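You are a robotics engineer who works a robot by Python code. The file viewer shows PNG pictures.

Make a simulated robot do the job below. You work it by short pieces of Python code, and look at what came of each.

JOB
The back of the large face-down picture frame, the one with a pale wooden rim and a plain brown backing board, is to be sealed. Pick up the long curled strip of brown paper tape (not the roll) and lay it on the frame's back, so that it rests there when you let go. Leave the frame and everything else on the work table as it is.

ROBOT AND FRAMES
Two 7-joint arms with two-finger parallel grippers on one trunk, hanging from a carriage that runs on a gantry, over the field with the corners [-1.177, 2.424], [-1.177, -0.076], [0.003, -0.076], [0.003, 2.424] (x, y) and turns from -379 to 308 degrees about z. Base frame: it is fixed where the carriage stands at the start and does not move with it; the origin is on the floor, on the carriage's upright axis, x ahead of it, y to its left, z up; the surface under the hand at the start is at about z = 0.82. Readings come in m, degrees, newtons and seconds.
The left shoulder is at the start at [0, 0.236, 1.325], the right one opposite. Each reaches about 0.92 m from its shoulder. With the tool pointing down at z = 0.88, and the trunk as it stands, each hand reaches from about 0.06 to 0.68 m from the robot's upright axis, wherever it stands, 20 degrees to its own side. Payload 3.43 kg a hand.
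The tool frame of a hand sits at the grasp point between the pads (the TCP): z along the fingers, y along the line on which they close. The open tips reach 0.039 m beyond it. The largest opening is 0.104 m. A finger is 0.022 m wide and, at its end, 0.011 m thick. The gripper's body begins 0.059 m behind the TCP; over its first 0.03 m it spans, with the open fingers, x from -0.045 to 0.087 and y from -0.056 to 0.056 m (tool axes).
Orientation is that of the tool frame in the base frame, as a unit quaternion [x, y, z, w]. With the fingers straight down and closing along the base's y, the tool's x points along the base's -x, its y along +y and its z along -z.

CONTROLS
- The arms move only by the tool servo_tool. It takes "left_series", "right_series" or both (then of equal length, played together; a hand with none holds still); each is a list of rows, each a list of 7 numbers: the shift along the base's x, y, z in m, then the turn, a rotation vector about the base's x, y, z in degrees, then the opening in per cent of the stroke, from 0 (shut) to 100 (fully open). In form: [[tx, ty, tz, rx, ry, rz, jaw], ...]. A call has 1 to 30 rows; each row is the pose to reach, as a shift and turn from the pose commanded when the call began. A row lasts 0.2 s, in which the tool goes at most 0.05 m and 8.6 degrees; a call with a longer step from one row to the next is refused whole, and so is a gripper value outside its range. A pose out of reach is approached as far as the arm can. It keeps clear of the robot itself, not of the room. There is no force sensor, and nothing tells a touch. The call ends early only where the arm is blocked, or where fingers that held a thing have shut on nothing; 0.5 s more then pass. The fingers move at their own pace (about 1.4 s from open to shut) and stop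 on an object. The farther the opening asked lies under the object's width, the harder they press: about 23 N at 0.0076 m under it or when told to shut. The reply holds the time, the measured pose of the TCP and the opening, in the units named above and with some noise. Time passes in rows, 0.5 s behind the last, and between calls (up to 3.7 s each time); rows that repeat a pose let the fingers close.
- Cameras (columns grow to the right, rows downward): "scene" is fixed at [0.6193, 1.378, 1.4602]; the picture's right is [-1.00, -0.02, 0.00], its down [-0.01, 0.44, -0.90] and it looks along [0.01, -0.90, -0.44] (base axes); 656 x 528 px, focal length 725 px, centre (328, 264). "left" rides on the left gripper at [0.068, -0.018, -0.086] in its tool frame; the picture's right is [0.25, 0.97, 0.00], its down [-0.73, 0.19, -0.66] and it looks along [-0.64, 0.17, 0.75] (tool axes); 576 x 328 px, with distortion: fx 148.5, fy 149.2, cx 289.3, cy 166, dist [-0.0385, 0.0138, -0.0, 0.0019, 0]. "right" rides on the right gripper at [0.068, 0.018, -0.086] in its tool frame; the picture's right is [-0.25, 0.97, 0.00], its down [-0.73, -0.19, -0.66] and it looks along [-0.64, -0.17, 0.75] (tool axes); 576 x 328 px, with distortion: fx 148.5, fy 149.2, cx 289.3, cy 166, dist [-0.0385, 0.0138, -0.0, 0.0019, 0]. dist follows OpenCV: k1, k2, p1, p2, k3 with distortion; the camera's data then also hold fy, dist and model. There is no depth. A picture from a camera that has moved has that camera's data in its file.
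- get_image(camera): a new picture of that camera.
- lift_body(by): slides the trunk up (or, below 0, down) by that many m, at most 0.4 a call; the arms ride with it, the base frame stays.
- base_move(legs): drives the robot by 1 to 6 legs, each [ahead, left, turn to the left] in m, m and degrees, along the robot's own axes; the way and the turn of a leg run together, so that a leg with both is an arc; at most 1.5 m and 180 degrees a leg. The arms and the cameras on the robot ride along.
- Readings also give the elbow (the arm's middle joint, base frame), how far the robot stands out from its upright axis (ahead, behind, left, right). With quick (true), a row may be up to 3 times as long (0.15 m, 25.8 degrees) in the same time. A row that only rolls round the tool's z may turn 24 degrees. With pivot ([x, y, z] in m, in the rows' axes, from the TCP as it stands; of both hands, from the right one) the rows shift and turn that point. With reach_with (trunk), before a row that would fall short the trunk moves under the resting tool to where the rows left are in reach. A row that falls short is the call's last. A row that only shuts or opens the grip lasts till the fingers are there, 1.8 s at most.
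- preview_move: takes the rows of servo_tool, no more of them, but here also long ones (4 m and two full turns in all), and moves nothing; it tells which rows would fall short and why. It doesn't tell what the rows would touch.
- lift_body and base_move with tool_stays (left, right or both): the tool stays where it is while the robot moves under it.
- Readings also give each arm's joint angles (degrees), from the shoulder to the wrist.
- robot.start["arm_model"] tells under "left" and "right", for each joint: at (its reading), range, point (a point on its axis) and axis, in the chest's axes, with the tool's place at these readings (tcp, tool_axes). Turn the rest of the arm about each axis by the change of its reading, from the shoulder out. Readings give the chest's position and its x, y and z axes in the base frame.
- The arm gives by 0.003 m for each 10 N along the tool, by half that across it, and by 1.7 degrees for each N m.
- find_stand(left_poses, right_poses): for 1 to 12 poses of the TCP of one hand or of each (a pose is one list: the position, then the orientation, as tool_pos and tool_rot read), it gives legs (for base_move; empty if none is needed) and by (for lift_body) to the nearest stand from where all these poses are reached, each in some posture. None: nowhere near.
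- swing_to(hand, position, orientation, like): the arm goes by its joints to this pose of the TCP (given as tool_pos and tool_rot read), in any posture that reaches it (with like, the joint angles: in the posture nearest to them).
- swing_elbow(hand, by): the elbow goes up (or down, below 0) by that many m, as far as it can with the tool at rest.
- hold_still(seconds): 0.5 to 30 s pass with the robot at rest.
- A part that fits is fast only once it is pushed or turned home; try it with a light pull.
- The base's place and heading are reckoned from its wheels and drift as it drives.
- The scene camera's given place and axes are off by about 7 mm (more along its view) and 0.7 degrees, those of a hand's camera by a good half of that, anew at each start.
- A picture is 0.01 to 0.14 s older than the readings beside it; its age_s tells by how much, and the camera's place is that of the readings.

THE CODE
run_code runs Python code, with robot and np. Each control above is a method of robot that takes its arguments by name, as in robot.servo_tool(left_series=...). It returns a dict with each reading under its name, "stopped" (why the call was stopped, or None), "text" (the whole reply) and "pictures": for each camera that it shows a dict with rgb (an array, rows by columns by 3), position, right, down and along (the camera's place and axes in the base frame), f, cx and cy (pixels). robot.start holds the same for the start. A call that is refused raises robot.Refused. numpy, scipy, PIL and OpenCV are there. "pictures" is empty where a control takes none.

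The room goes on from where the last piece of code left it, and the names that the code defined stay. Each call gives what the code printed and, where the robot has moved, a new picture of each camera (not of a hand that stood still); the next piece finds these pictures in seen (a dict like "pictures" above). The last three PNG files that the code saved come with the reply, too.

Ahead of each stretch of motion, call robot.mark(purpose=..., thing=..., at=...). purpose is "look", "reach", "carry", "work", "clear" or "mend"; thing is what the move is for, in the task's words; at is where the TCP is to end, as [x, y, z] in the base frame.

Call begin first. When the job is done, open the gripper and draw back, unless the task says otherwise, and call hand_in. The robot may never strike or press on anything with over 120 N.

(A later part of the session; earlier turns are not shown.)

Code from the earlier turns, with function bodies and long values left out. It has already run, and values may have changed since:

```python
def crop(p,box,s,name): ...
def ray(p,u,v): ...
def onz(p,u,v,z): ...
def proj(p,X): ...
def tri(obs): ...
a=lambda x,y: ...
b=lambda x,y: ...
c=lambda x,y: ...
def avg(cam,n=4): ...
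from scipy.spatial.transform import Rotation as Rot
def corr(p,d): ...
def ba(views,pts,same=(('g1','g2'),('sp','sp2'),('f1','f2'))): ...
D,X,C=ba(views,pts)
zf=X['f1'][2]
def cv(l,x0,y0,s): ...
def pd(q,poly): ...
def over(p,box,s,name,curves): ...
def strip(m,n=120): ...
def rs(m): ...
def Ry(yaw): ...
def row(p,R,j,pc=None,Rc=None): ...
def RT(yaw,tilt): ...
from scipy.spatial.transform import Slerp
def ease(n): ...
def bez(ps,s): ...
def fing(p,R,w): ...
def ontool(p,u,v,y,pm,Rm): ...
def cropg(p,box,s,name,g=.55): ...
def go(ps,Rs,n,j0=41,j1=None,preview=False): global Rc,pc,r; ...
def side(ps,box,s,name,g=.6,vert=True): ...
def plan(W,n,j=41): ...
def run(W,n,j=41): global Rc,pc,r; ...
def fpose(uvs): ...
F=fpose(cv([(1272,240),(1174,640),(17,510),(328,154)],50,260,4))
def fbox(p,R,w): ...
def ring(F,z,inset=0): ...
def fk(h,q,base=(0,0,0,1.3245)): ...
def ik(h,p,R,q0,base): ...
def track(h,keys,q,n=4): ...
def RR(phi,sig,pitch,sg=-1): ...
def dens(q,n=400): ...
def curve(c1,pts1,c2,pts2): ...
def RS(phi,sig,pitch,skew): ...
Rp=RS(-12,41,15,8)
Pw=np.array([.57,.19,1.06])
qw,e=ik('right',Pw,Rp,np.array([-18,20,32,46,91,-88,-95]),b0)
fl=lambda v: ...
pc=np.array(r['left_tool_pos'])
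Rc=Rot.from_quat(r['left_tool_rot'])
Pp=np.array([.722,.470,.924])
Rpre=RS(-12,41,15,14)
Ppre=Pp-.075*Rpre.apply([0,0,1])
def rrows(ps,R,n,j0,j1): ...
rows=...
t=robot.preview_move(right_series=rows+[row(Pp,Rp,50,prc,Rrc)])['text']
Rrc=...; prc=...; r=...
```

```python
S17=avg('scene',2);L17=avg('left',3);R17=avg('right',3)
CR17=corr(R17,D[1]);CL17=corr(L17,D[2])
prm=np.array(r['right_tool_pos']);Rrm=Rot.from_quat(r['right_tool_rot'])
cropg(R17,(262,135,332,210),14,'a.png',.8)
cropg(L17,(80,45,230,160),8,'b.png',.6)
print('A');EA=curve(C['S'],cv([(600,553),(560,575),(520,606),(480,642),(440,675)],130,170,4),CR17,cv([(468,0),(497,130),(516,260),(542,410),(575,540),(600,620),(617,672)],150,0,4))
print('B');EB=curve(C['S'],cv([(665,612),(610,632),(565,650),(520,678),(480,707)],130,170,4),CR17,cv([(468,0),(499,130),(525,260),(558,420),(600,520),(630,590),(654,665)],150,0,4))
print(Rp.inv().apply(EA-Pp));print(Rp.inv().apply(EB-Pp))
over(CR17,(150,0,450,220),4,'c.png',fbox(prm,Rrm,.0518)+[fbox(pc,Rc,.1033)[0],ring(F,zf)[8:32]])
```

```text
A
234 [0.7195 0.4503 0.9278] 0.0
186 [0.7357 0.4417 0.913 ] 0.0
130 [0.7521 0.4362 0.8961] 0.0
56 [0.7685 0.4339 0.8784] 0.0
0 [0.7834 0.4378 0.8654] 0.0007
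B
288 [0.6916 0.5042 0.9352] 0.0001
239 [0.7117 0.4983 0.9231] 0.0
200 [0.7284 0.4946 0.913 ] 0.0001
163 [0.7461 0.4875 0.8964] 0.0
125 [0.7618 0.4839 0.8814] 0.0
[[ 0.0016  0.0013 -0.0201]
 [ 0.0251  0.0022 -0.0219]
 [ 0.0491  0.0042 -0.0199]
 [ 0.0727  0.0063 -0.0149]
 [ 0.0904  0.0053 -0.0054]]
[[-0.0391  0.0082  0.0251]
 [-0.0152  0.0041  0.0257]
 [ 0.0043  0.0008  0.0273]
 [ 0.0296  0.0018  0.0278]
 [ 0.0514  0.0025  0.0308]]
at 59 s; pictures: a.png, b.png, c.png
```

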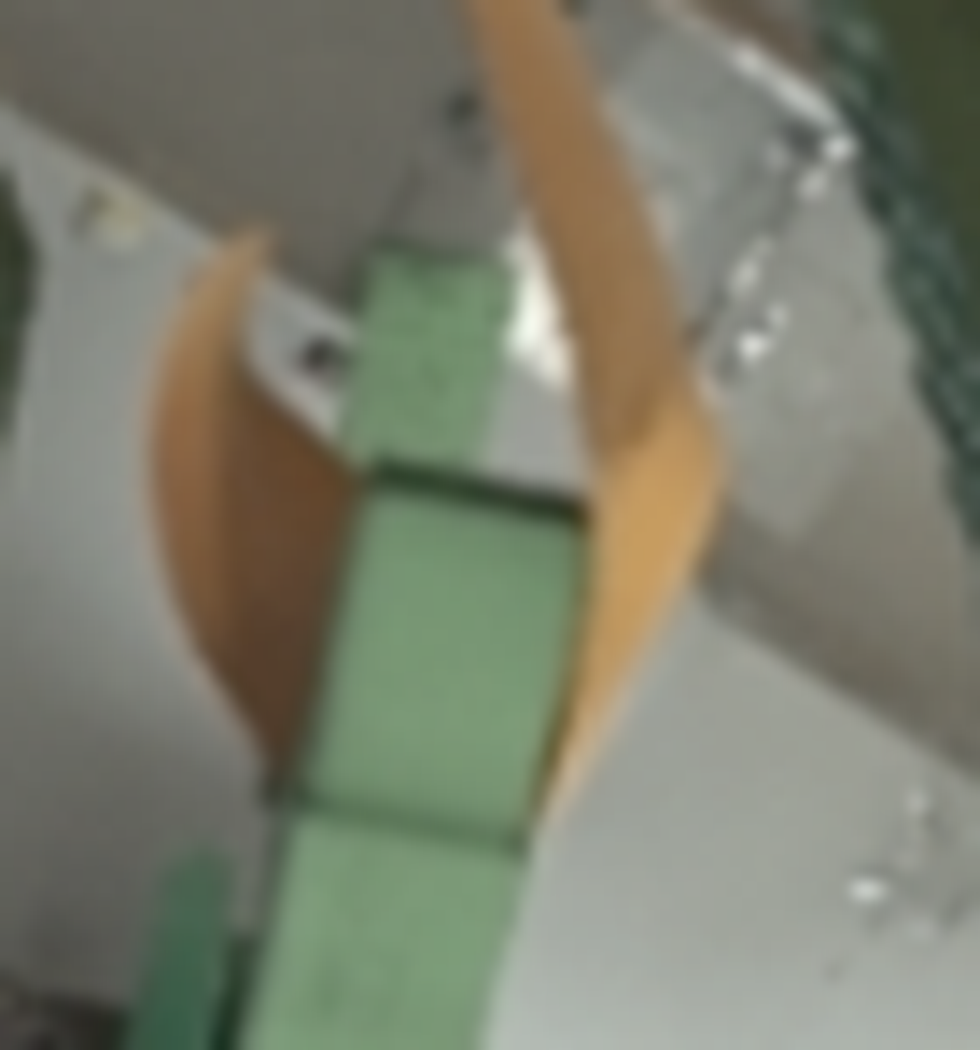

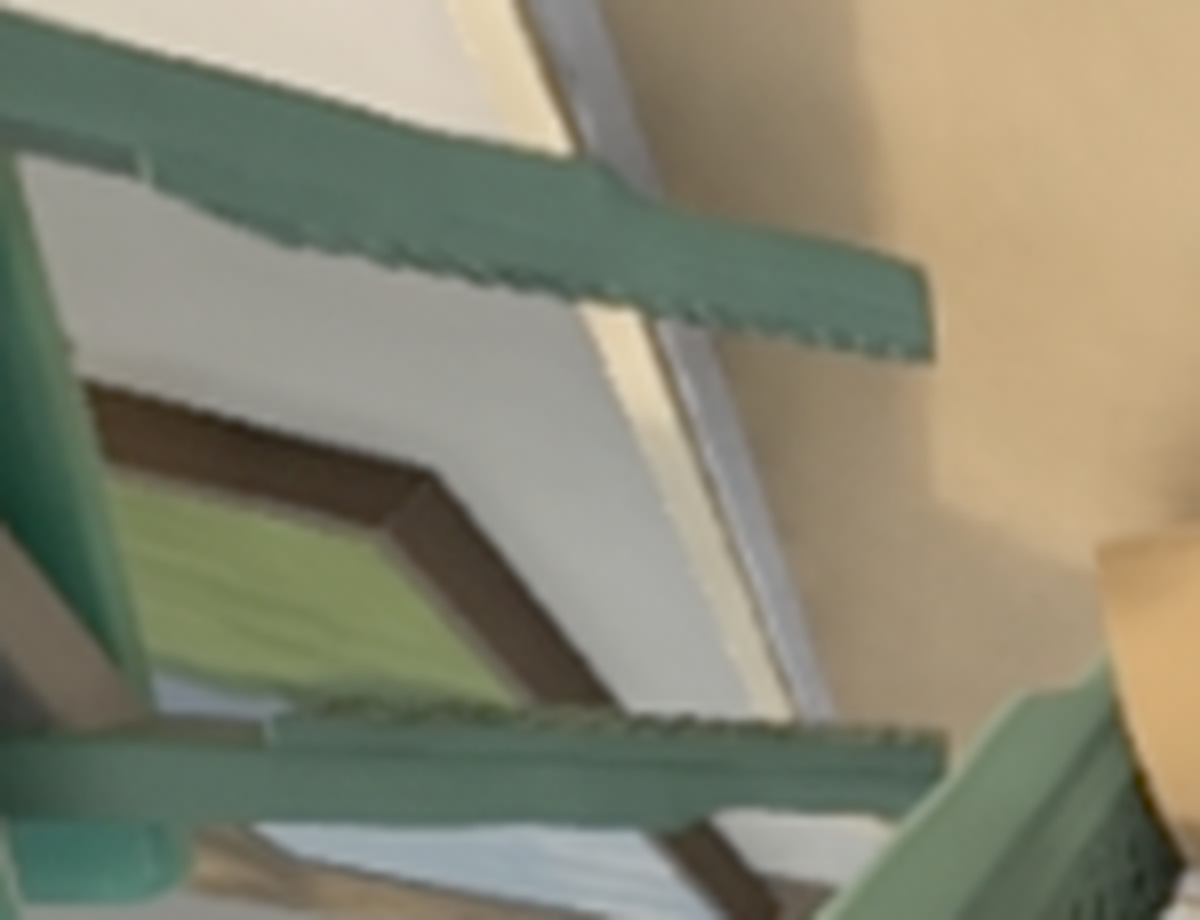

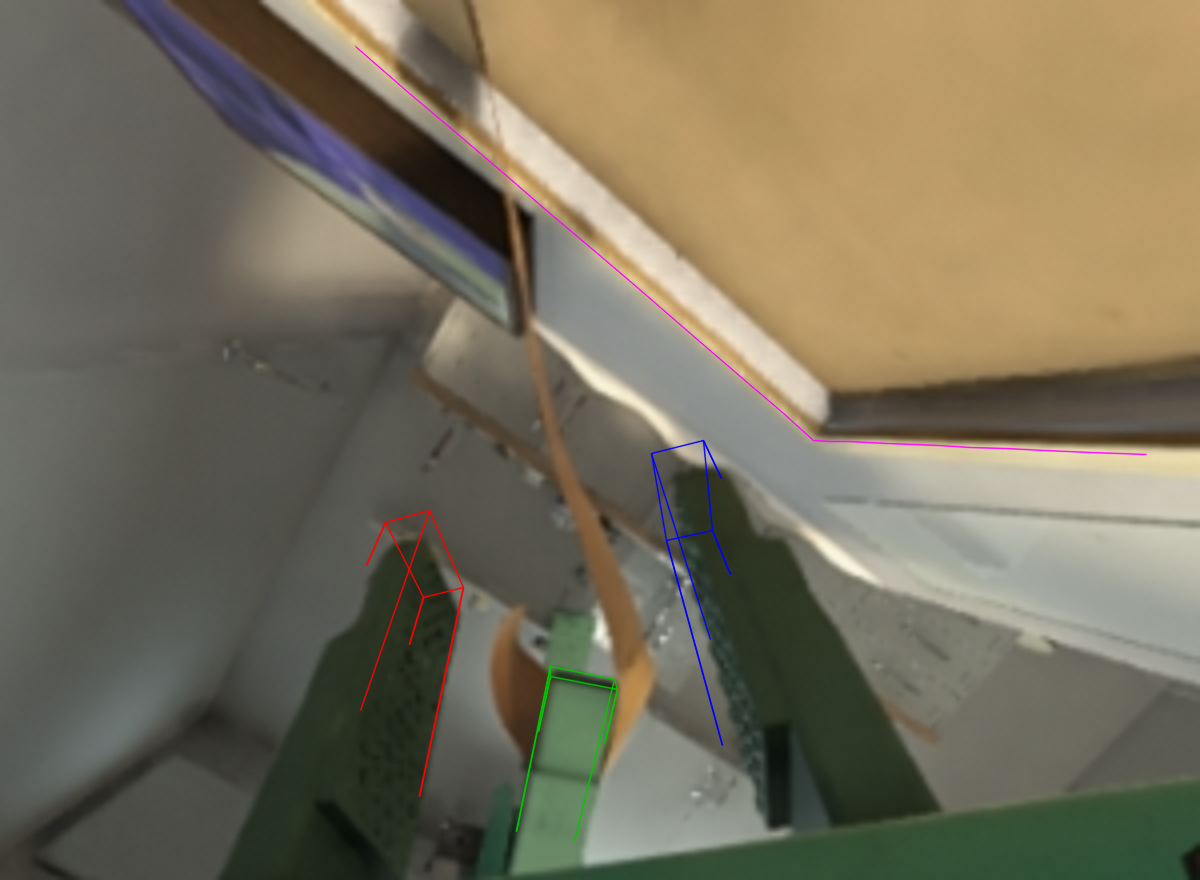

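```python
Pp2=Pp+Rp.apply([0,.002,-.003])
rows=rrows([Pp2],Rp,7,50,32)+[row(Pp2,Rp,0,prc,Rrc)]
robot.mark(purpose='mend',thing='curled strip of brown paper tape',at=fl(Pp2))
r=robot.servo_tool(right_series=rows); print(r['stopped']);print(r['text']); prc,Rrc=Pp2.copy(),Rp
S18=avg('scene',1);L18=avg('left',1);R18=avg('right',1)
crop(S18,(130,170,400,400),4,'a.png')
crop(L18,(0,0,400,220),3,'b.png')
crop(R18,(150,0,450,220),4,'c.png')
```

```text
None
t: 61.6
left_tool_pos: [0.6615, 0.5368, 1.0114]
left_tool_rot: [-0.014, 0.981, 0.004, 0.191]
left_grip_width: 0.1033
left_joint angles: [-30.5, 63.0, 10.7, 18.0, 153.6, 82.7, 163.2]
left_elbow: [0.2059, 0.5681, 1.2363]
right_tool_pos: [0.7208, 0.466, 0.9229]
right_tool_rot: [0.731, -0.33, -0.166, -0.574]
right_grip_width: 0.0014
right_joint angles: [16.4, 43.4, -8.9, 45.1, 100.0, -83.5, -120.8]
right_elbow: [0.3312, 0.2075, 1.092]
right joints allow a turn about the tool's z of: [290.0, -50.0]
trunk travel left (down, up): [-0.333, 0.307]
robot x, y, heading: [-0.0014, 0.3815, 25.5]
stands out: [0.713, 0.097, 0.333, 0.462]
chest position: [-0.0011, 0.3802, 1.3201]
chest axes: [[0.901, 0.4338, 0.0], [-0.4338, 0.901, 0.0], [0.0, 0.0, 1.0]]
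at 62 s; pictures: scene, right, a.png, b.png, c.png
```

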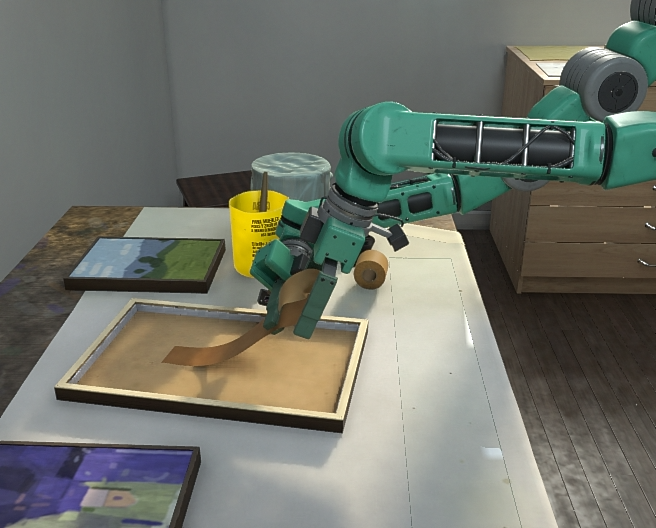

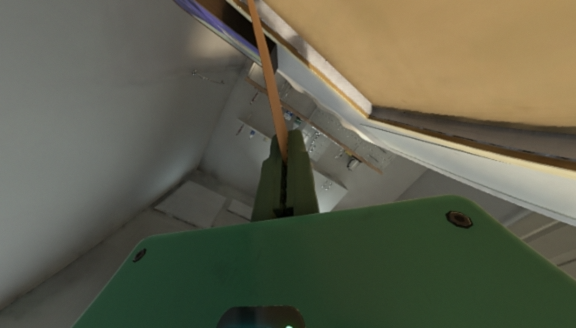

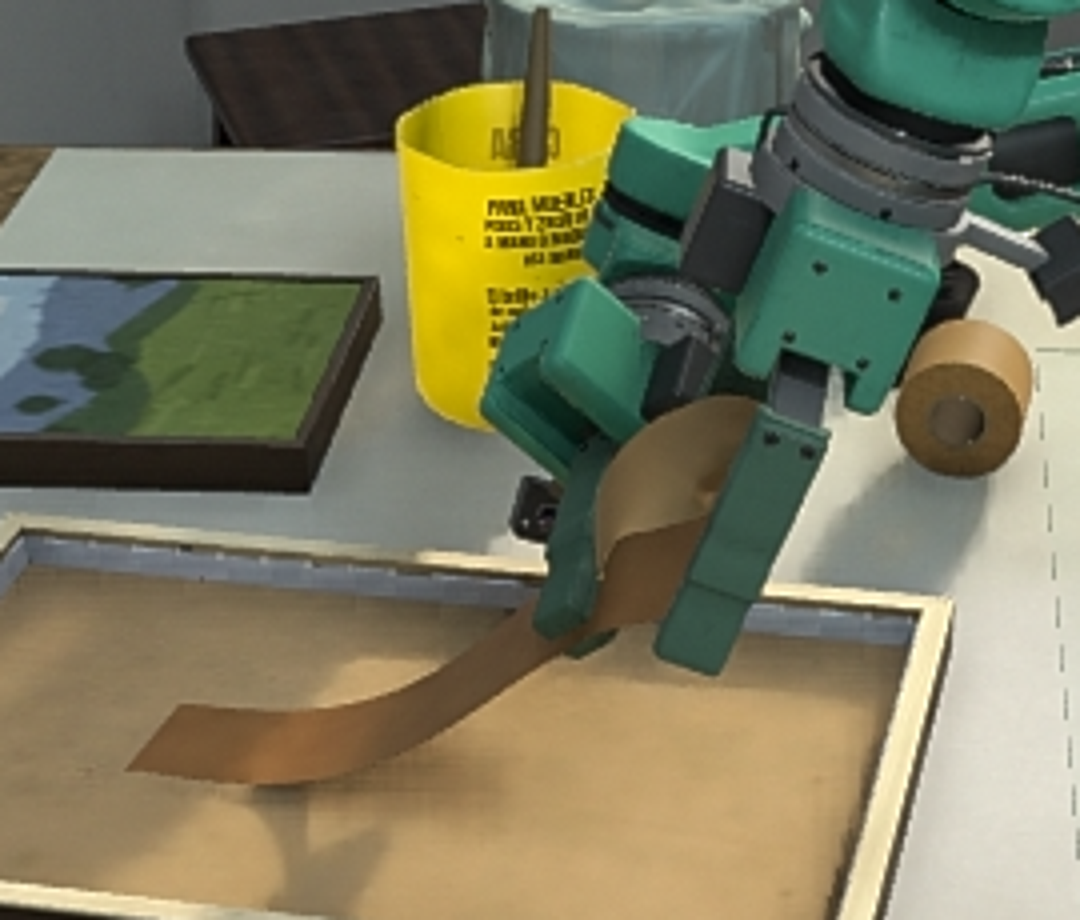

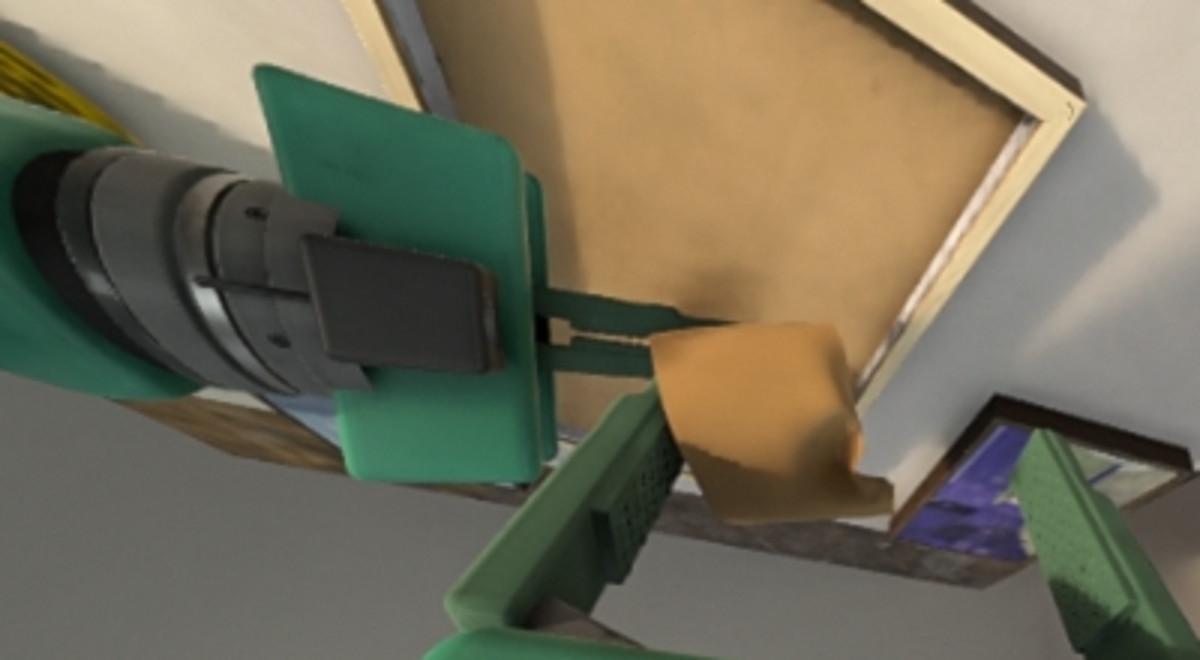

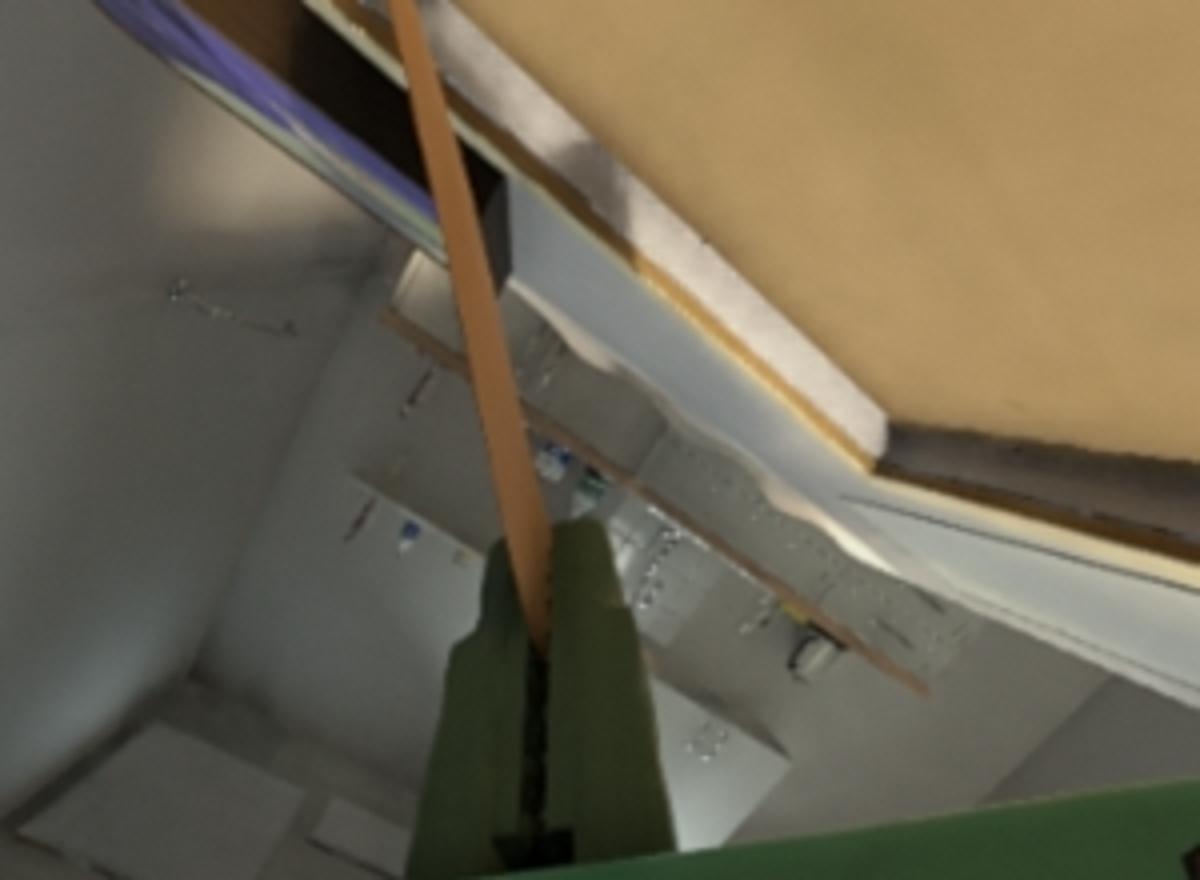

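```python
print(pc+Rc.apply([.011,-.057,.039]))
RL2=RT(-4,32); TL2=np.array([.670,.470,1.02])-RL2.apply([.011,-.057,.039]); print(TL2)
sl=Slerp([0,1],Rot.concatenate([Rc,RL2]))
rows=[row(bez([pc,TL2],s),sl(s),100,pc,Rc) for s in ease(10)]
t=robot.preview_move(left_series=rows)['text'];print(t)
if 'every row' in t:
    robot.mark(purpose='mend',thing='curled strip of brown paper tape',at=fl(TL2))
    r=robot.servo_tool(left_series=rows); print(r['stopped']);print(r['text']); pc,Rc=TL2.copy(),RL2
    S19=avg('scene',1);L19=avg('left',1);R19=avg('right',1)
    crop(S19,(130,170,400,400),4,'a.png')
    crop(L19,(0,0,400,220),3,'b.png')
    crop(R19,(150,0,450,220),4,'c.png')
```

```text
[0.6676 0.4801 0.9711]
[0.6627 0.5277 1.0589]
every row is in reach
None
t: 64.5
left_tool_pos: [0.6639, 0.5282, 1.0575]
left_tool_rot: [0.033, 0.961, -0.008, 0.273]
left_grip_width: 0.1033
left_joint angles: [-30.7, 45.6, 26.2, 31.3, 154.8, 84.6, 156.5]
left_elbow: [0.1793, 0.5667, 1.1919]
right_tool_pos: [0.7209, 0.4658, 0.9231]
right_tool_rot: [0.731, -0.33, -0.166, -0.574]
right_grip_width: 0.0014
right_joint angles: [16.5, 43.4, -9.0, 45.1, 100.1, -83.6, -120.8]
right_elbow: [0.3312, 0.2075, 1.092]
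left joints allow a turn about the tool's z of: [330.0, -10.0]
trunk travel left (down, up): [-0.333, 0.307]
robot x, y, heading: [-0.0014, 0.3815, 25.5]
stands out: [0.719, 0.1, 0.333, 0.463]
chest position: [-0.001, 0.3802, 1.3201]
chest axes: [[0.901, 0.4338, 0.0], [-0.4338, 0.901, -0.0001], [-0.0001, 0.0, 1.0]]
at 65 s; pictures: scene, left, a.png, b.png, c.png
```

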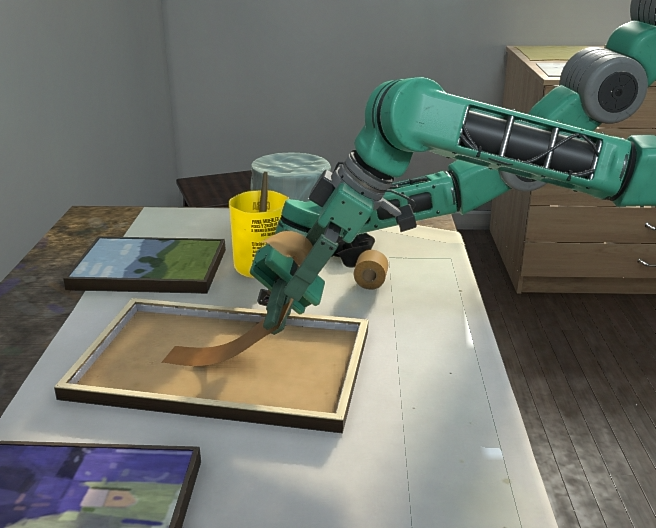

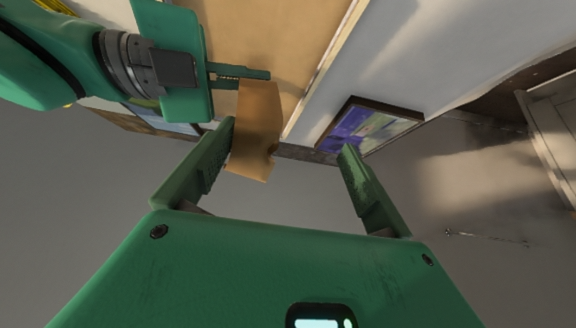

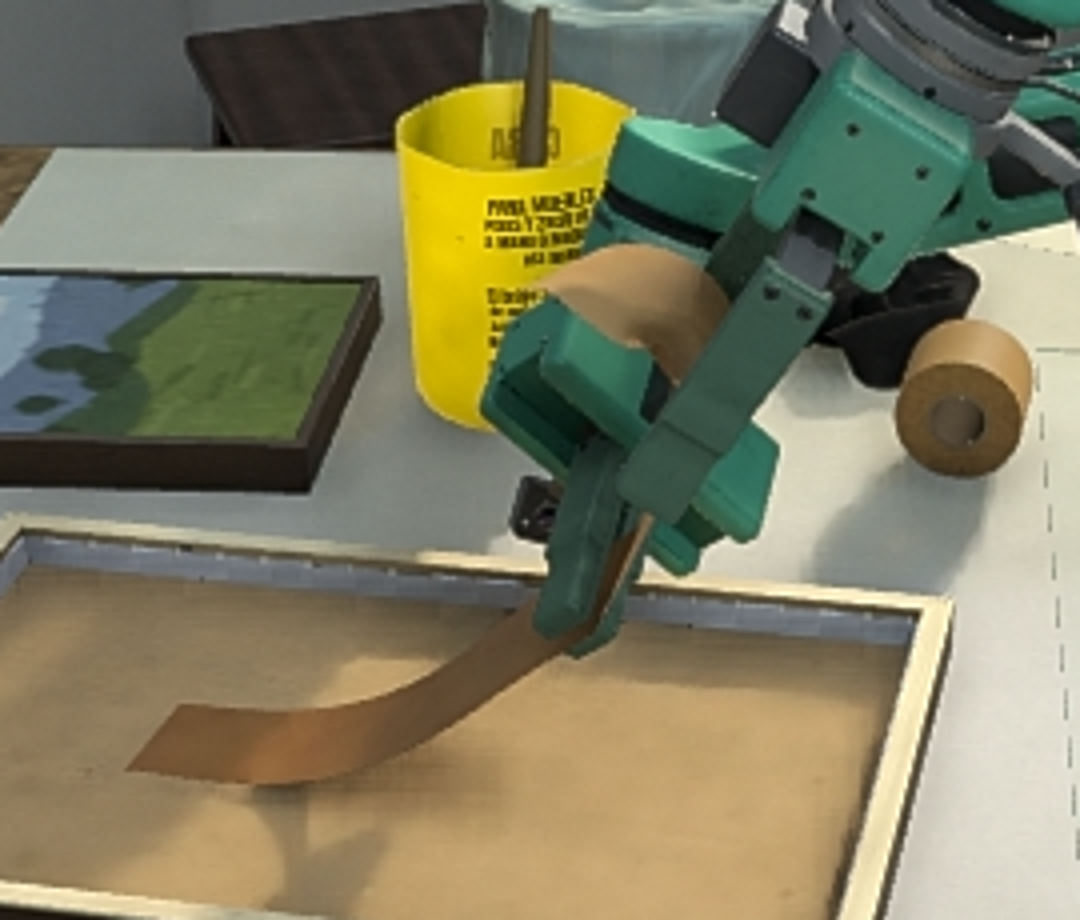

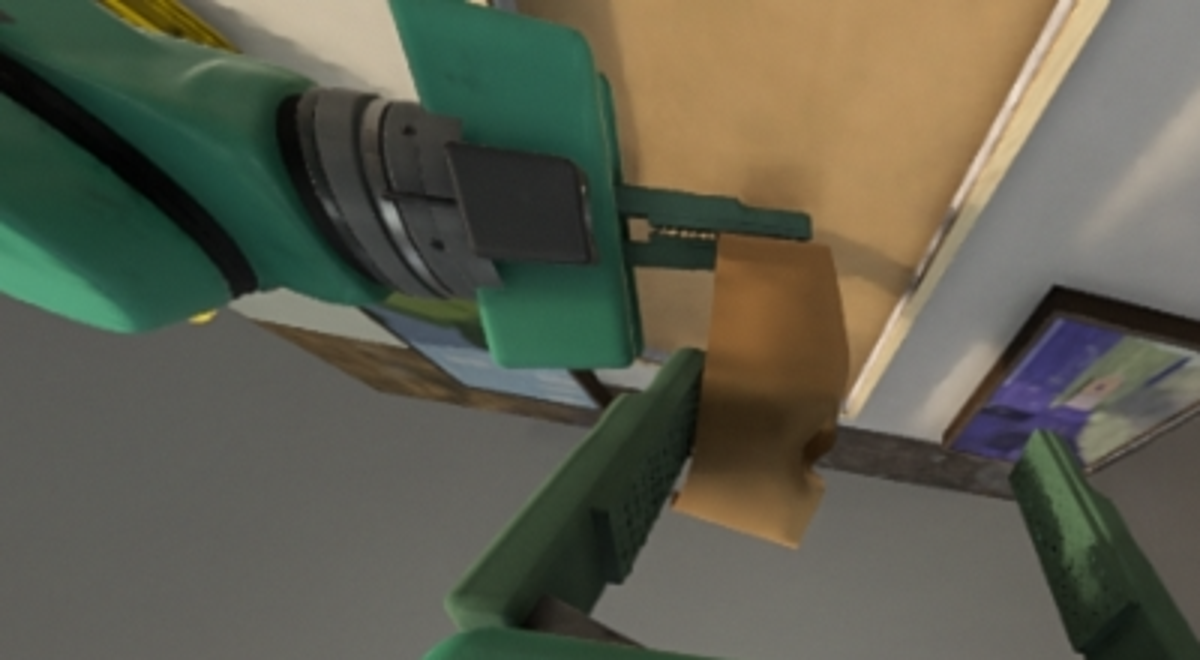

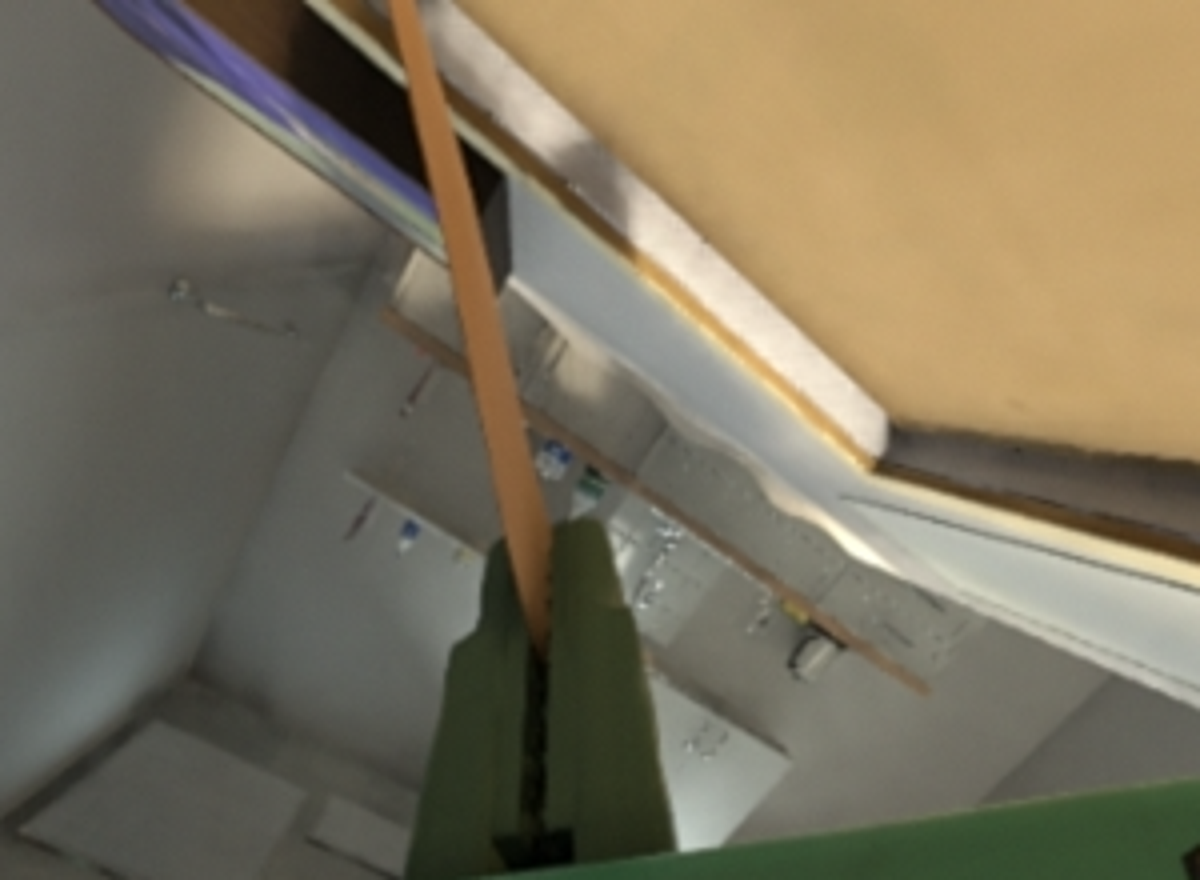

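```python
robot.mark(purpose='mend',thing='curled strip of brown paper tape',at=[.615,.527,1.115])
run([[*pc,-4,32],[.645,.524,1.087,-4,32],[.615,.527,1.115,-4,32]],8,100)
S20=avg('scene',1);L20=avg('left',1);R20=avg('right',1)
crop(S20,(130,170,400,400),4,'a.png')
crop(L20,(0,0,400,220),3,'b.png')
```

```text
stopped None
t: 66.4
left_tool_pos: [0.6154, 0.5263, 1.1152]
left_tool_rot: [0.033, 0.961, -0.009, 0.273]
left_grip_width: 0.1033
left_joint angles: [-31.1, 32.1, 40.5, 42.7, 148.2, 100.4, 150.3]
left_elbow: [0.1434, 0.5682, 1.1719]
left joints allow a turn about the tool's z of: [330.0, -20.0]
at 67 s; pictures: scene, left, a.png, b.png
```

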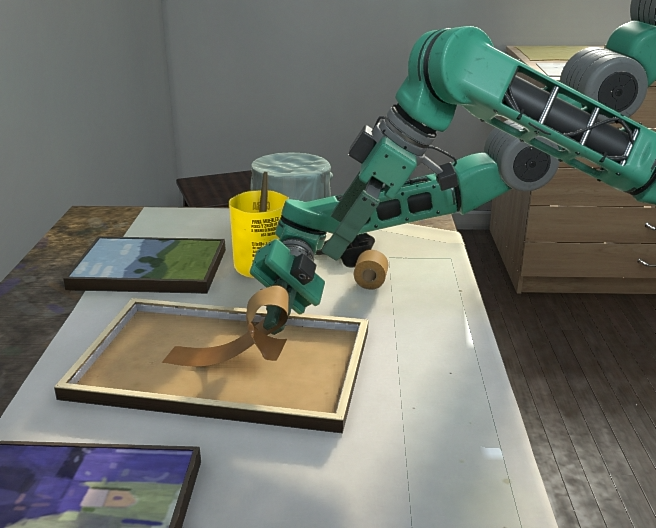

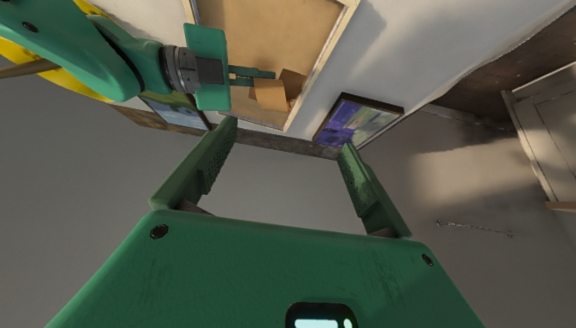

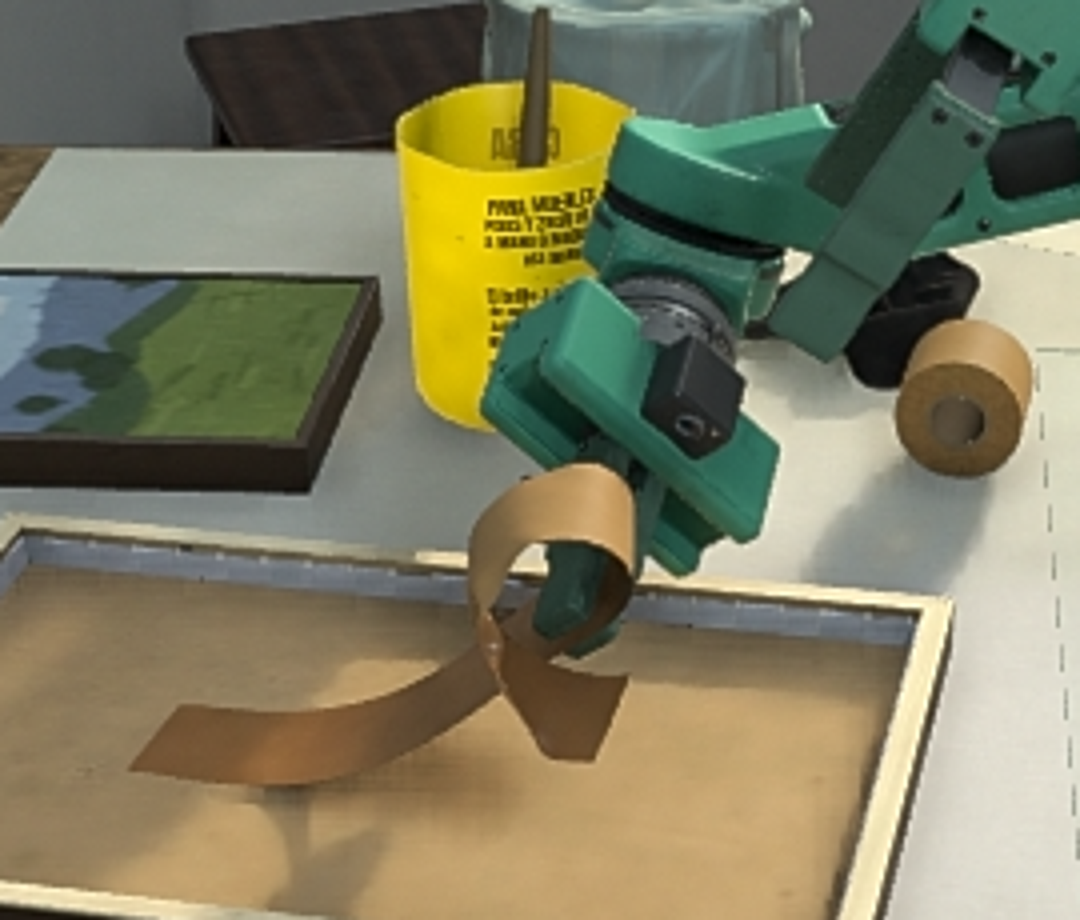

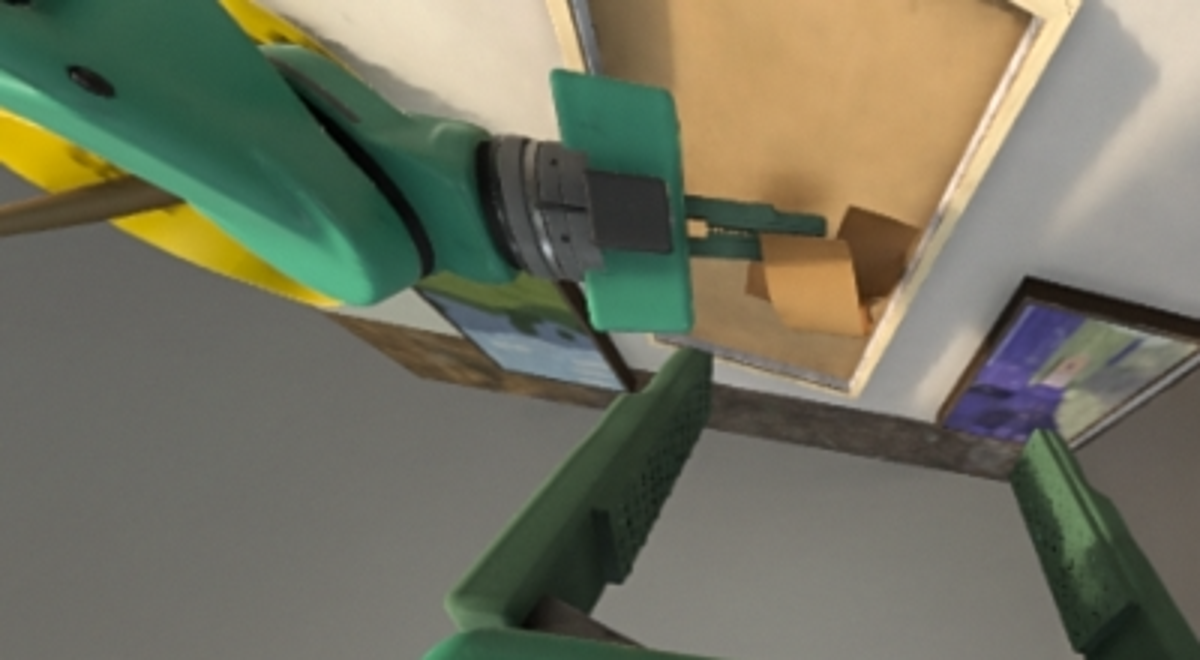

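```python
CL20=corr(L20,D[2])
prm=np.array(r['right_tool_pos']);Rrm=Rot.from_quat(r['right_tool_rot'])
ends=[]
for s_,l_ in [((628,676),(850,206)),((594,762),(922,229))]:
    q,e=tri([(C['S'],130+s_[0]/4,170+s_[1]/4),(CL20,l_[0]/3,l_[1]/3)]); ends.append(Rrm.inv().apply(q-prm)); print(q,e,ends[-1])
Rd=RS(-8,12,42,8); Pd=np.array([.745,.43,.888])
print(Pd+Rd.apply(ends)); print('lower tip',Pd+Rd.apply([[.011,.027,.039],[-.011,.027,.039]]),'body',Pd+Rd.apply([[.087,.056,-.059],[-.045,.056,-.059],[0,0,-.2145]]))
rows=rrows([[.742,.45,.92],Pd],Rd,11,0,0)
print(robot.preview_move(right_series=rows+[row([.735,.36,.888],Rd,30,prc,Rrc),row([.70,.34,.94],RS(-8,0,70,8),30,prc,Rrc)])['text'])
```

```text
[0.7061 0.5008 0.9072] [np.float64(0.0008918128169815078), np.float64(0.0008918128169814794)] [-0.011   0.0171  0.0355]
[0.7144 0.5472 0.9019] [np.float64(0.0013438545306384585), np.float64(0.0013438545306386344)] [-0.0152  0.0097  0.0822]
[[0.7338 0.4476 0.8527]
 [0.7362 0.4874 0.827 ]]
lower tip [[0.7529 0.4385 0.8407]
 [0.7317 0.4438 0.8432]] body [[0.8091 0.3302 0.8773]
 [0.6819 0.3619 0.8924]
 [0.7234 0.2736 1.0332]]
every row is in reach
at 67 s; pictures: scene
```

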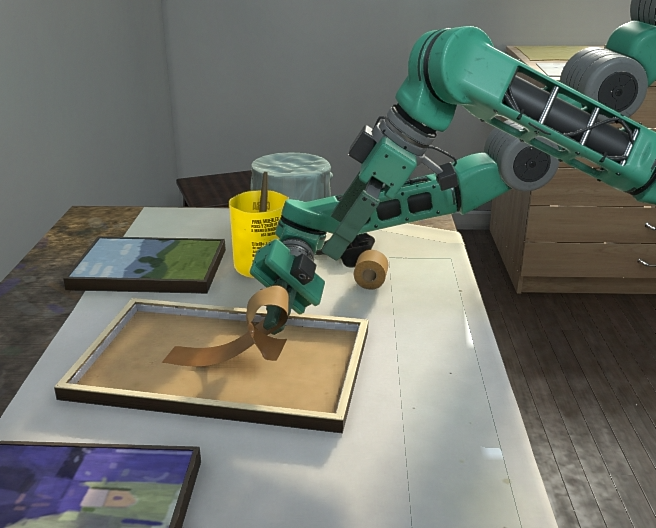

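```python
robot.mark(purpose='carry',thing='curled strip of brown paper tape',at=fl(Pd))
r=robot.servo_tool(right_series=rows); print(r['stopped'],r['right_tool_pos'],r['right_grip_width'],r['right_joint angles']); prc,Rrc=Pd.copy(),Rd
S21=avg('scene',1);L21=avg('left',1);R21=avg('right',1)
crop(S21,(40,220,380,445),4,'a.png')
crop(L21,(130,0,370,160),5,'b.png')
crop(R21,(100,0,500,220),3,'c.png')
```

```text
None [0.7446, 0.4298, 0.8882] 0.0014 [16.1, 51.5, -8.7, 38.4, 72.4, -84.5, -141.0]
at 70 s; pictures: scene, right, a.png, b.png, c.png
```

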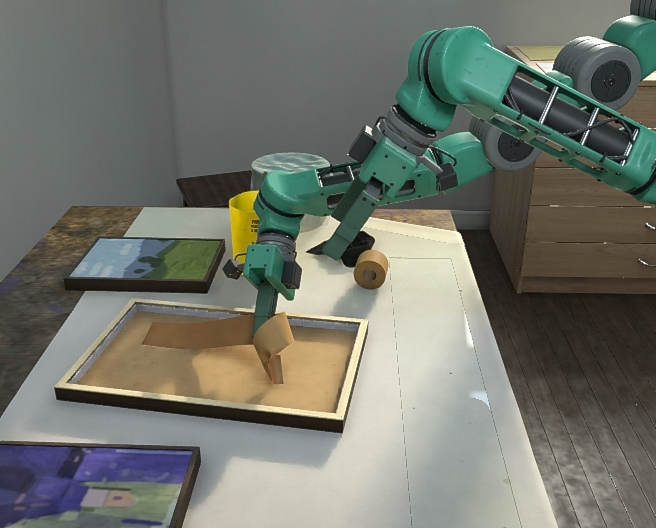

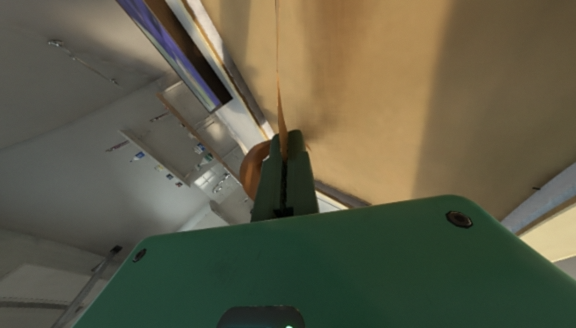

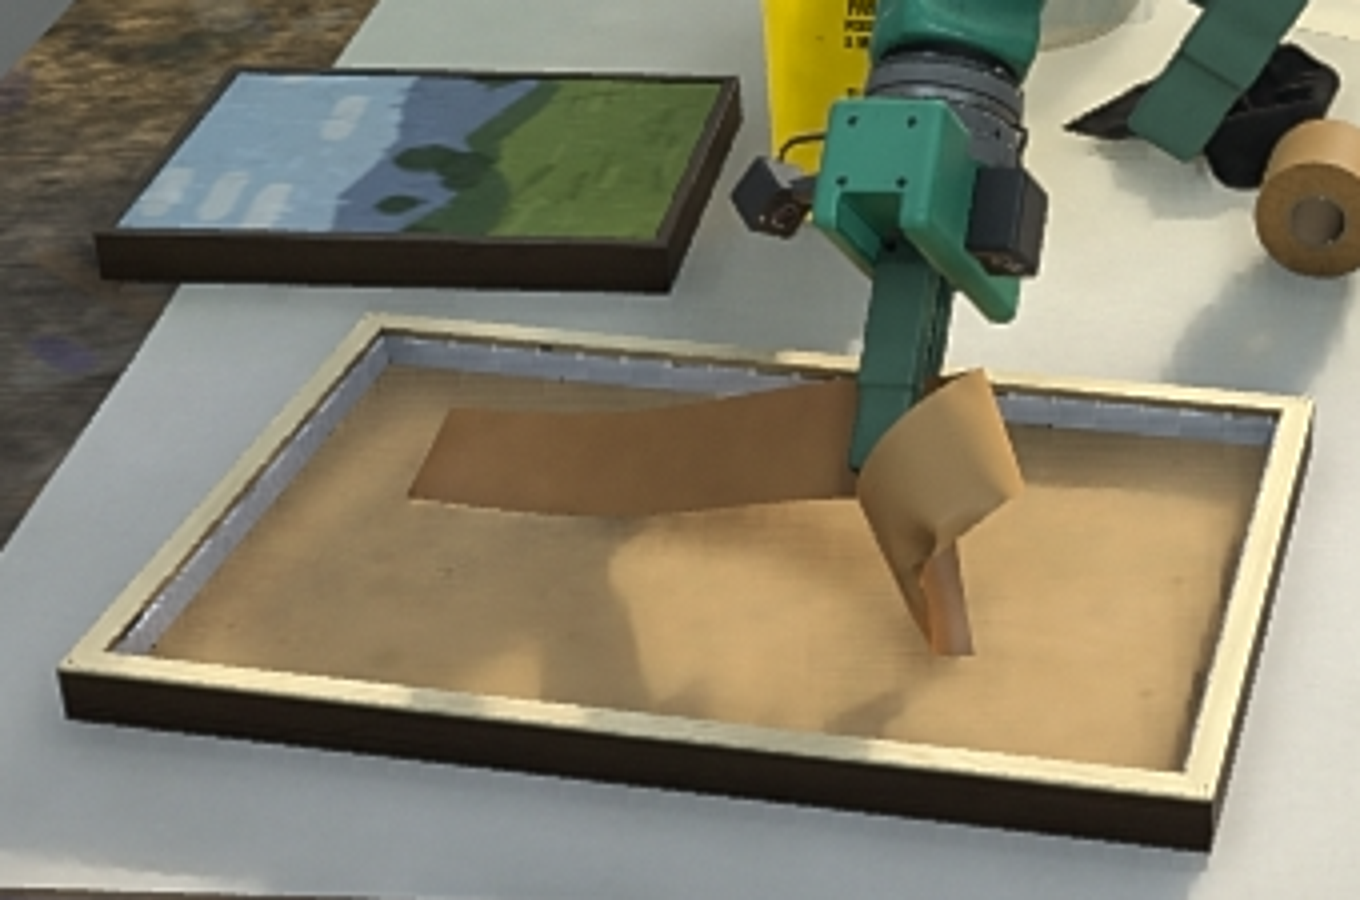

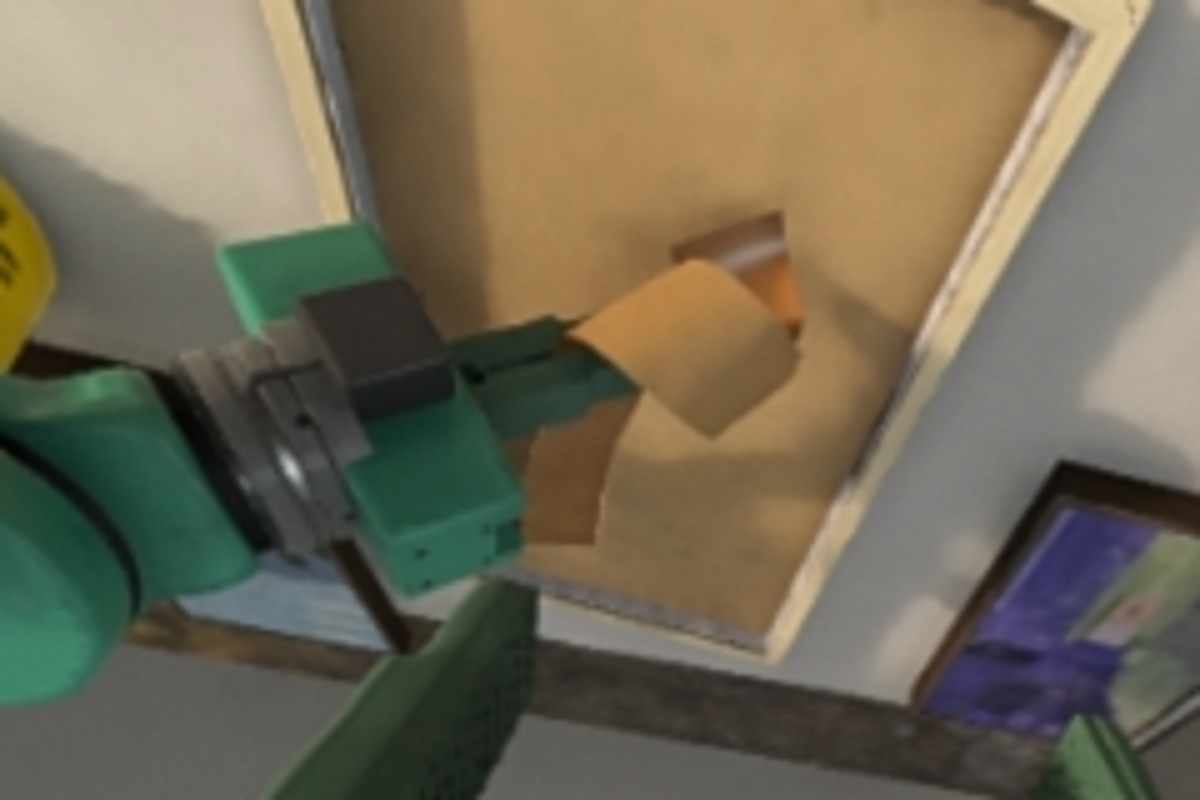

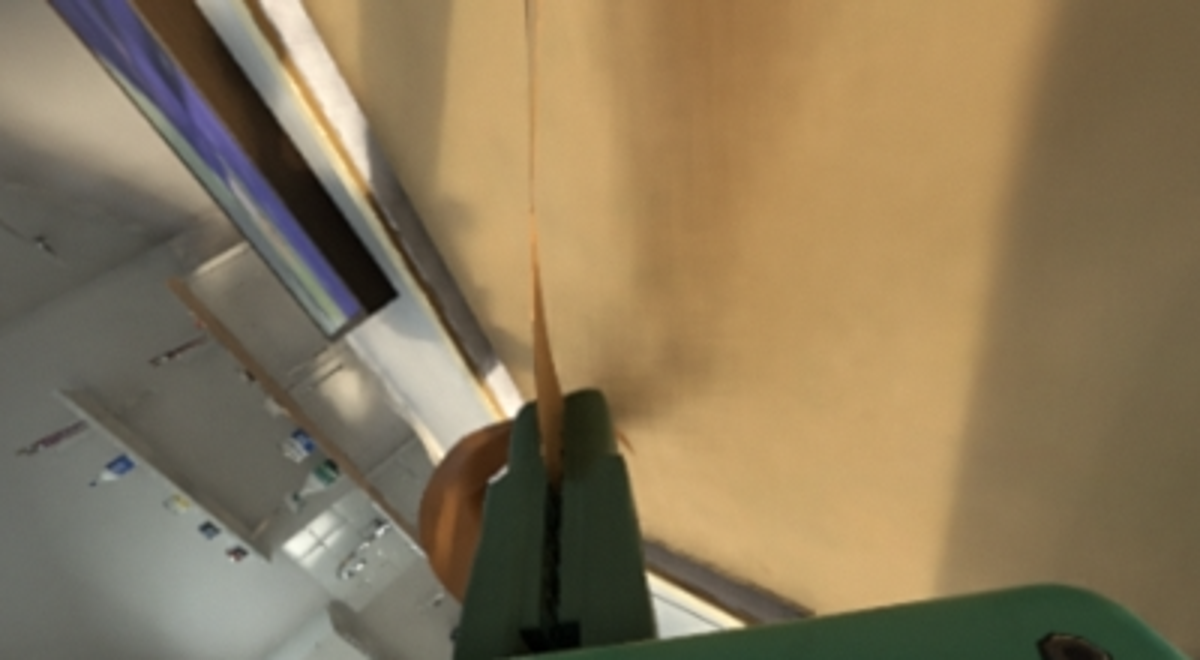

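```python
Pe=np.array([.732,.368,.888]); Re=RS(-8,6,55,8)
rows=[row(prc,Rrc,30,prc,Rrc)]+rrows([Pe],Re,9,30,30)
robot.mark(purpose='clear',thing='curled strip of brown paper tape',at=fl(Pe))
r=robot.servo_tool(right_series=rows); print(r['stopped'],r['right_tool_pos'],r['right_grip_width'],r['right_joint angles']); prc,Rrc=Pe.copy(),Re
S22=avg('scene',1);L22=avg('left',1);R22=avg('right',1)
crop(S22,(40,220,380,445),4,'a.png')
crop(L22,(130,0,370,160),5,'b.png')
crop(R22,(100,0,500,220),3,'c.png')
```

```text
None [0.7314, 0.3664, 0.889] 0.0316 [18.0, 39.4, -2.4, 55.4, 61.5, -95.9, -133.0]
at 73 s; pictures: scene, right, a.png, b.png, c.png
```

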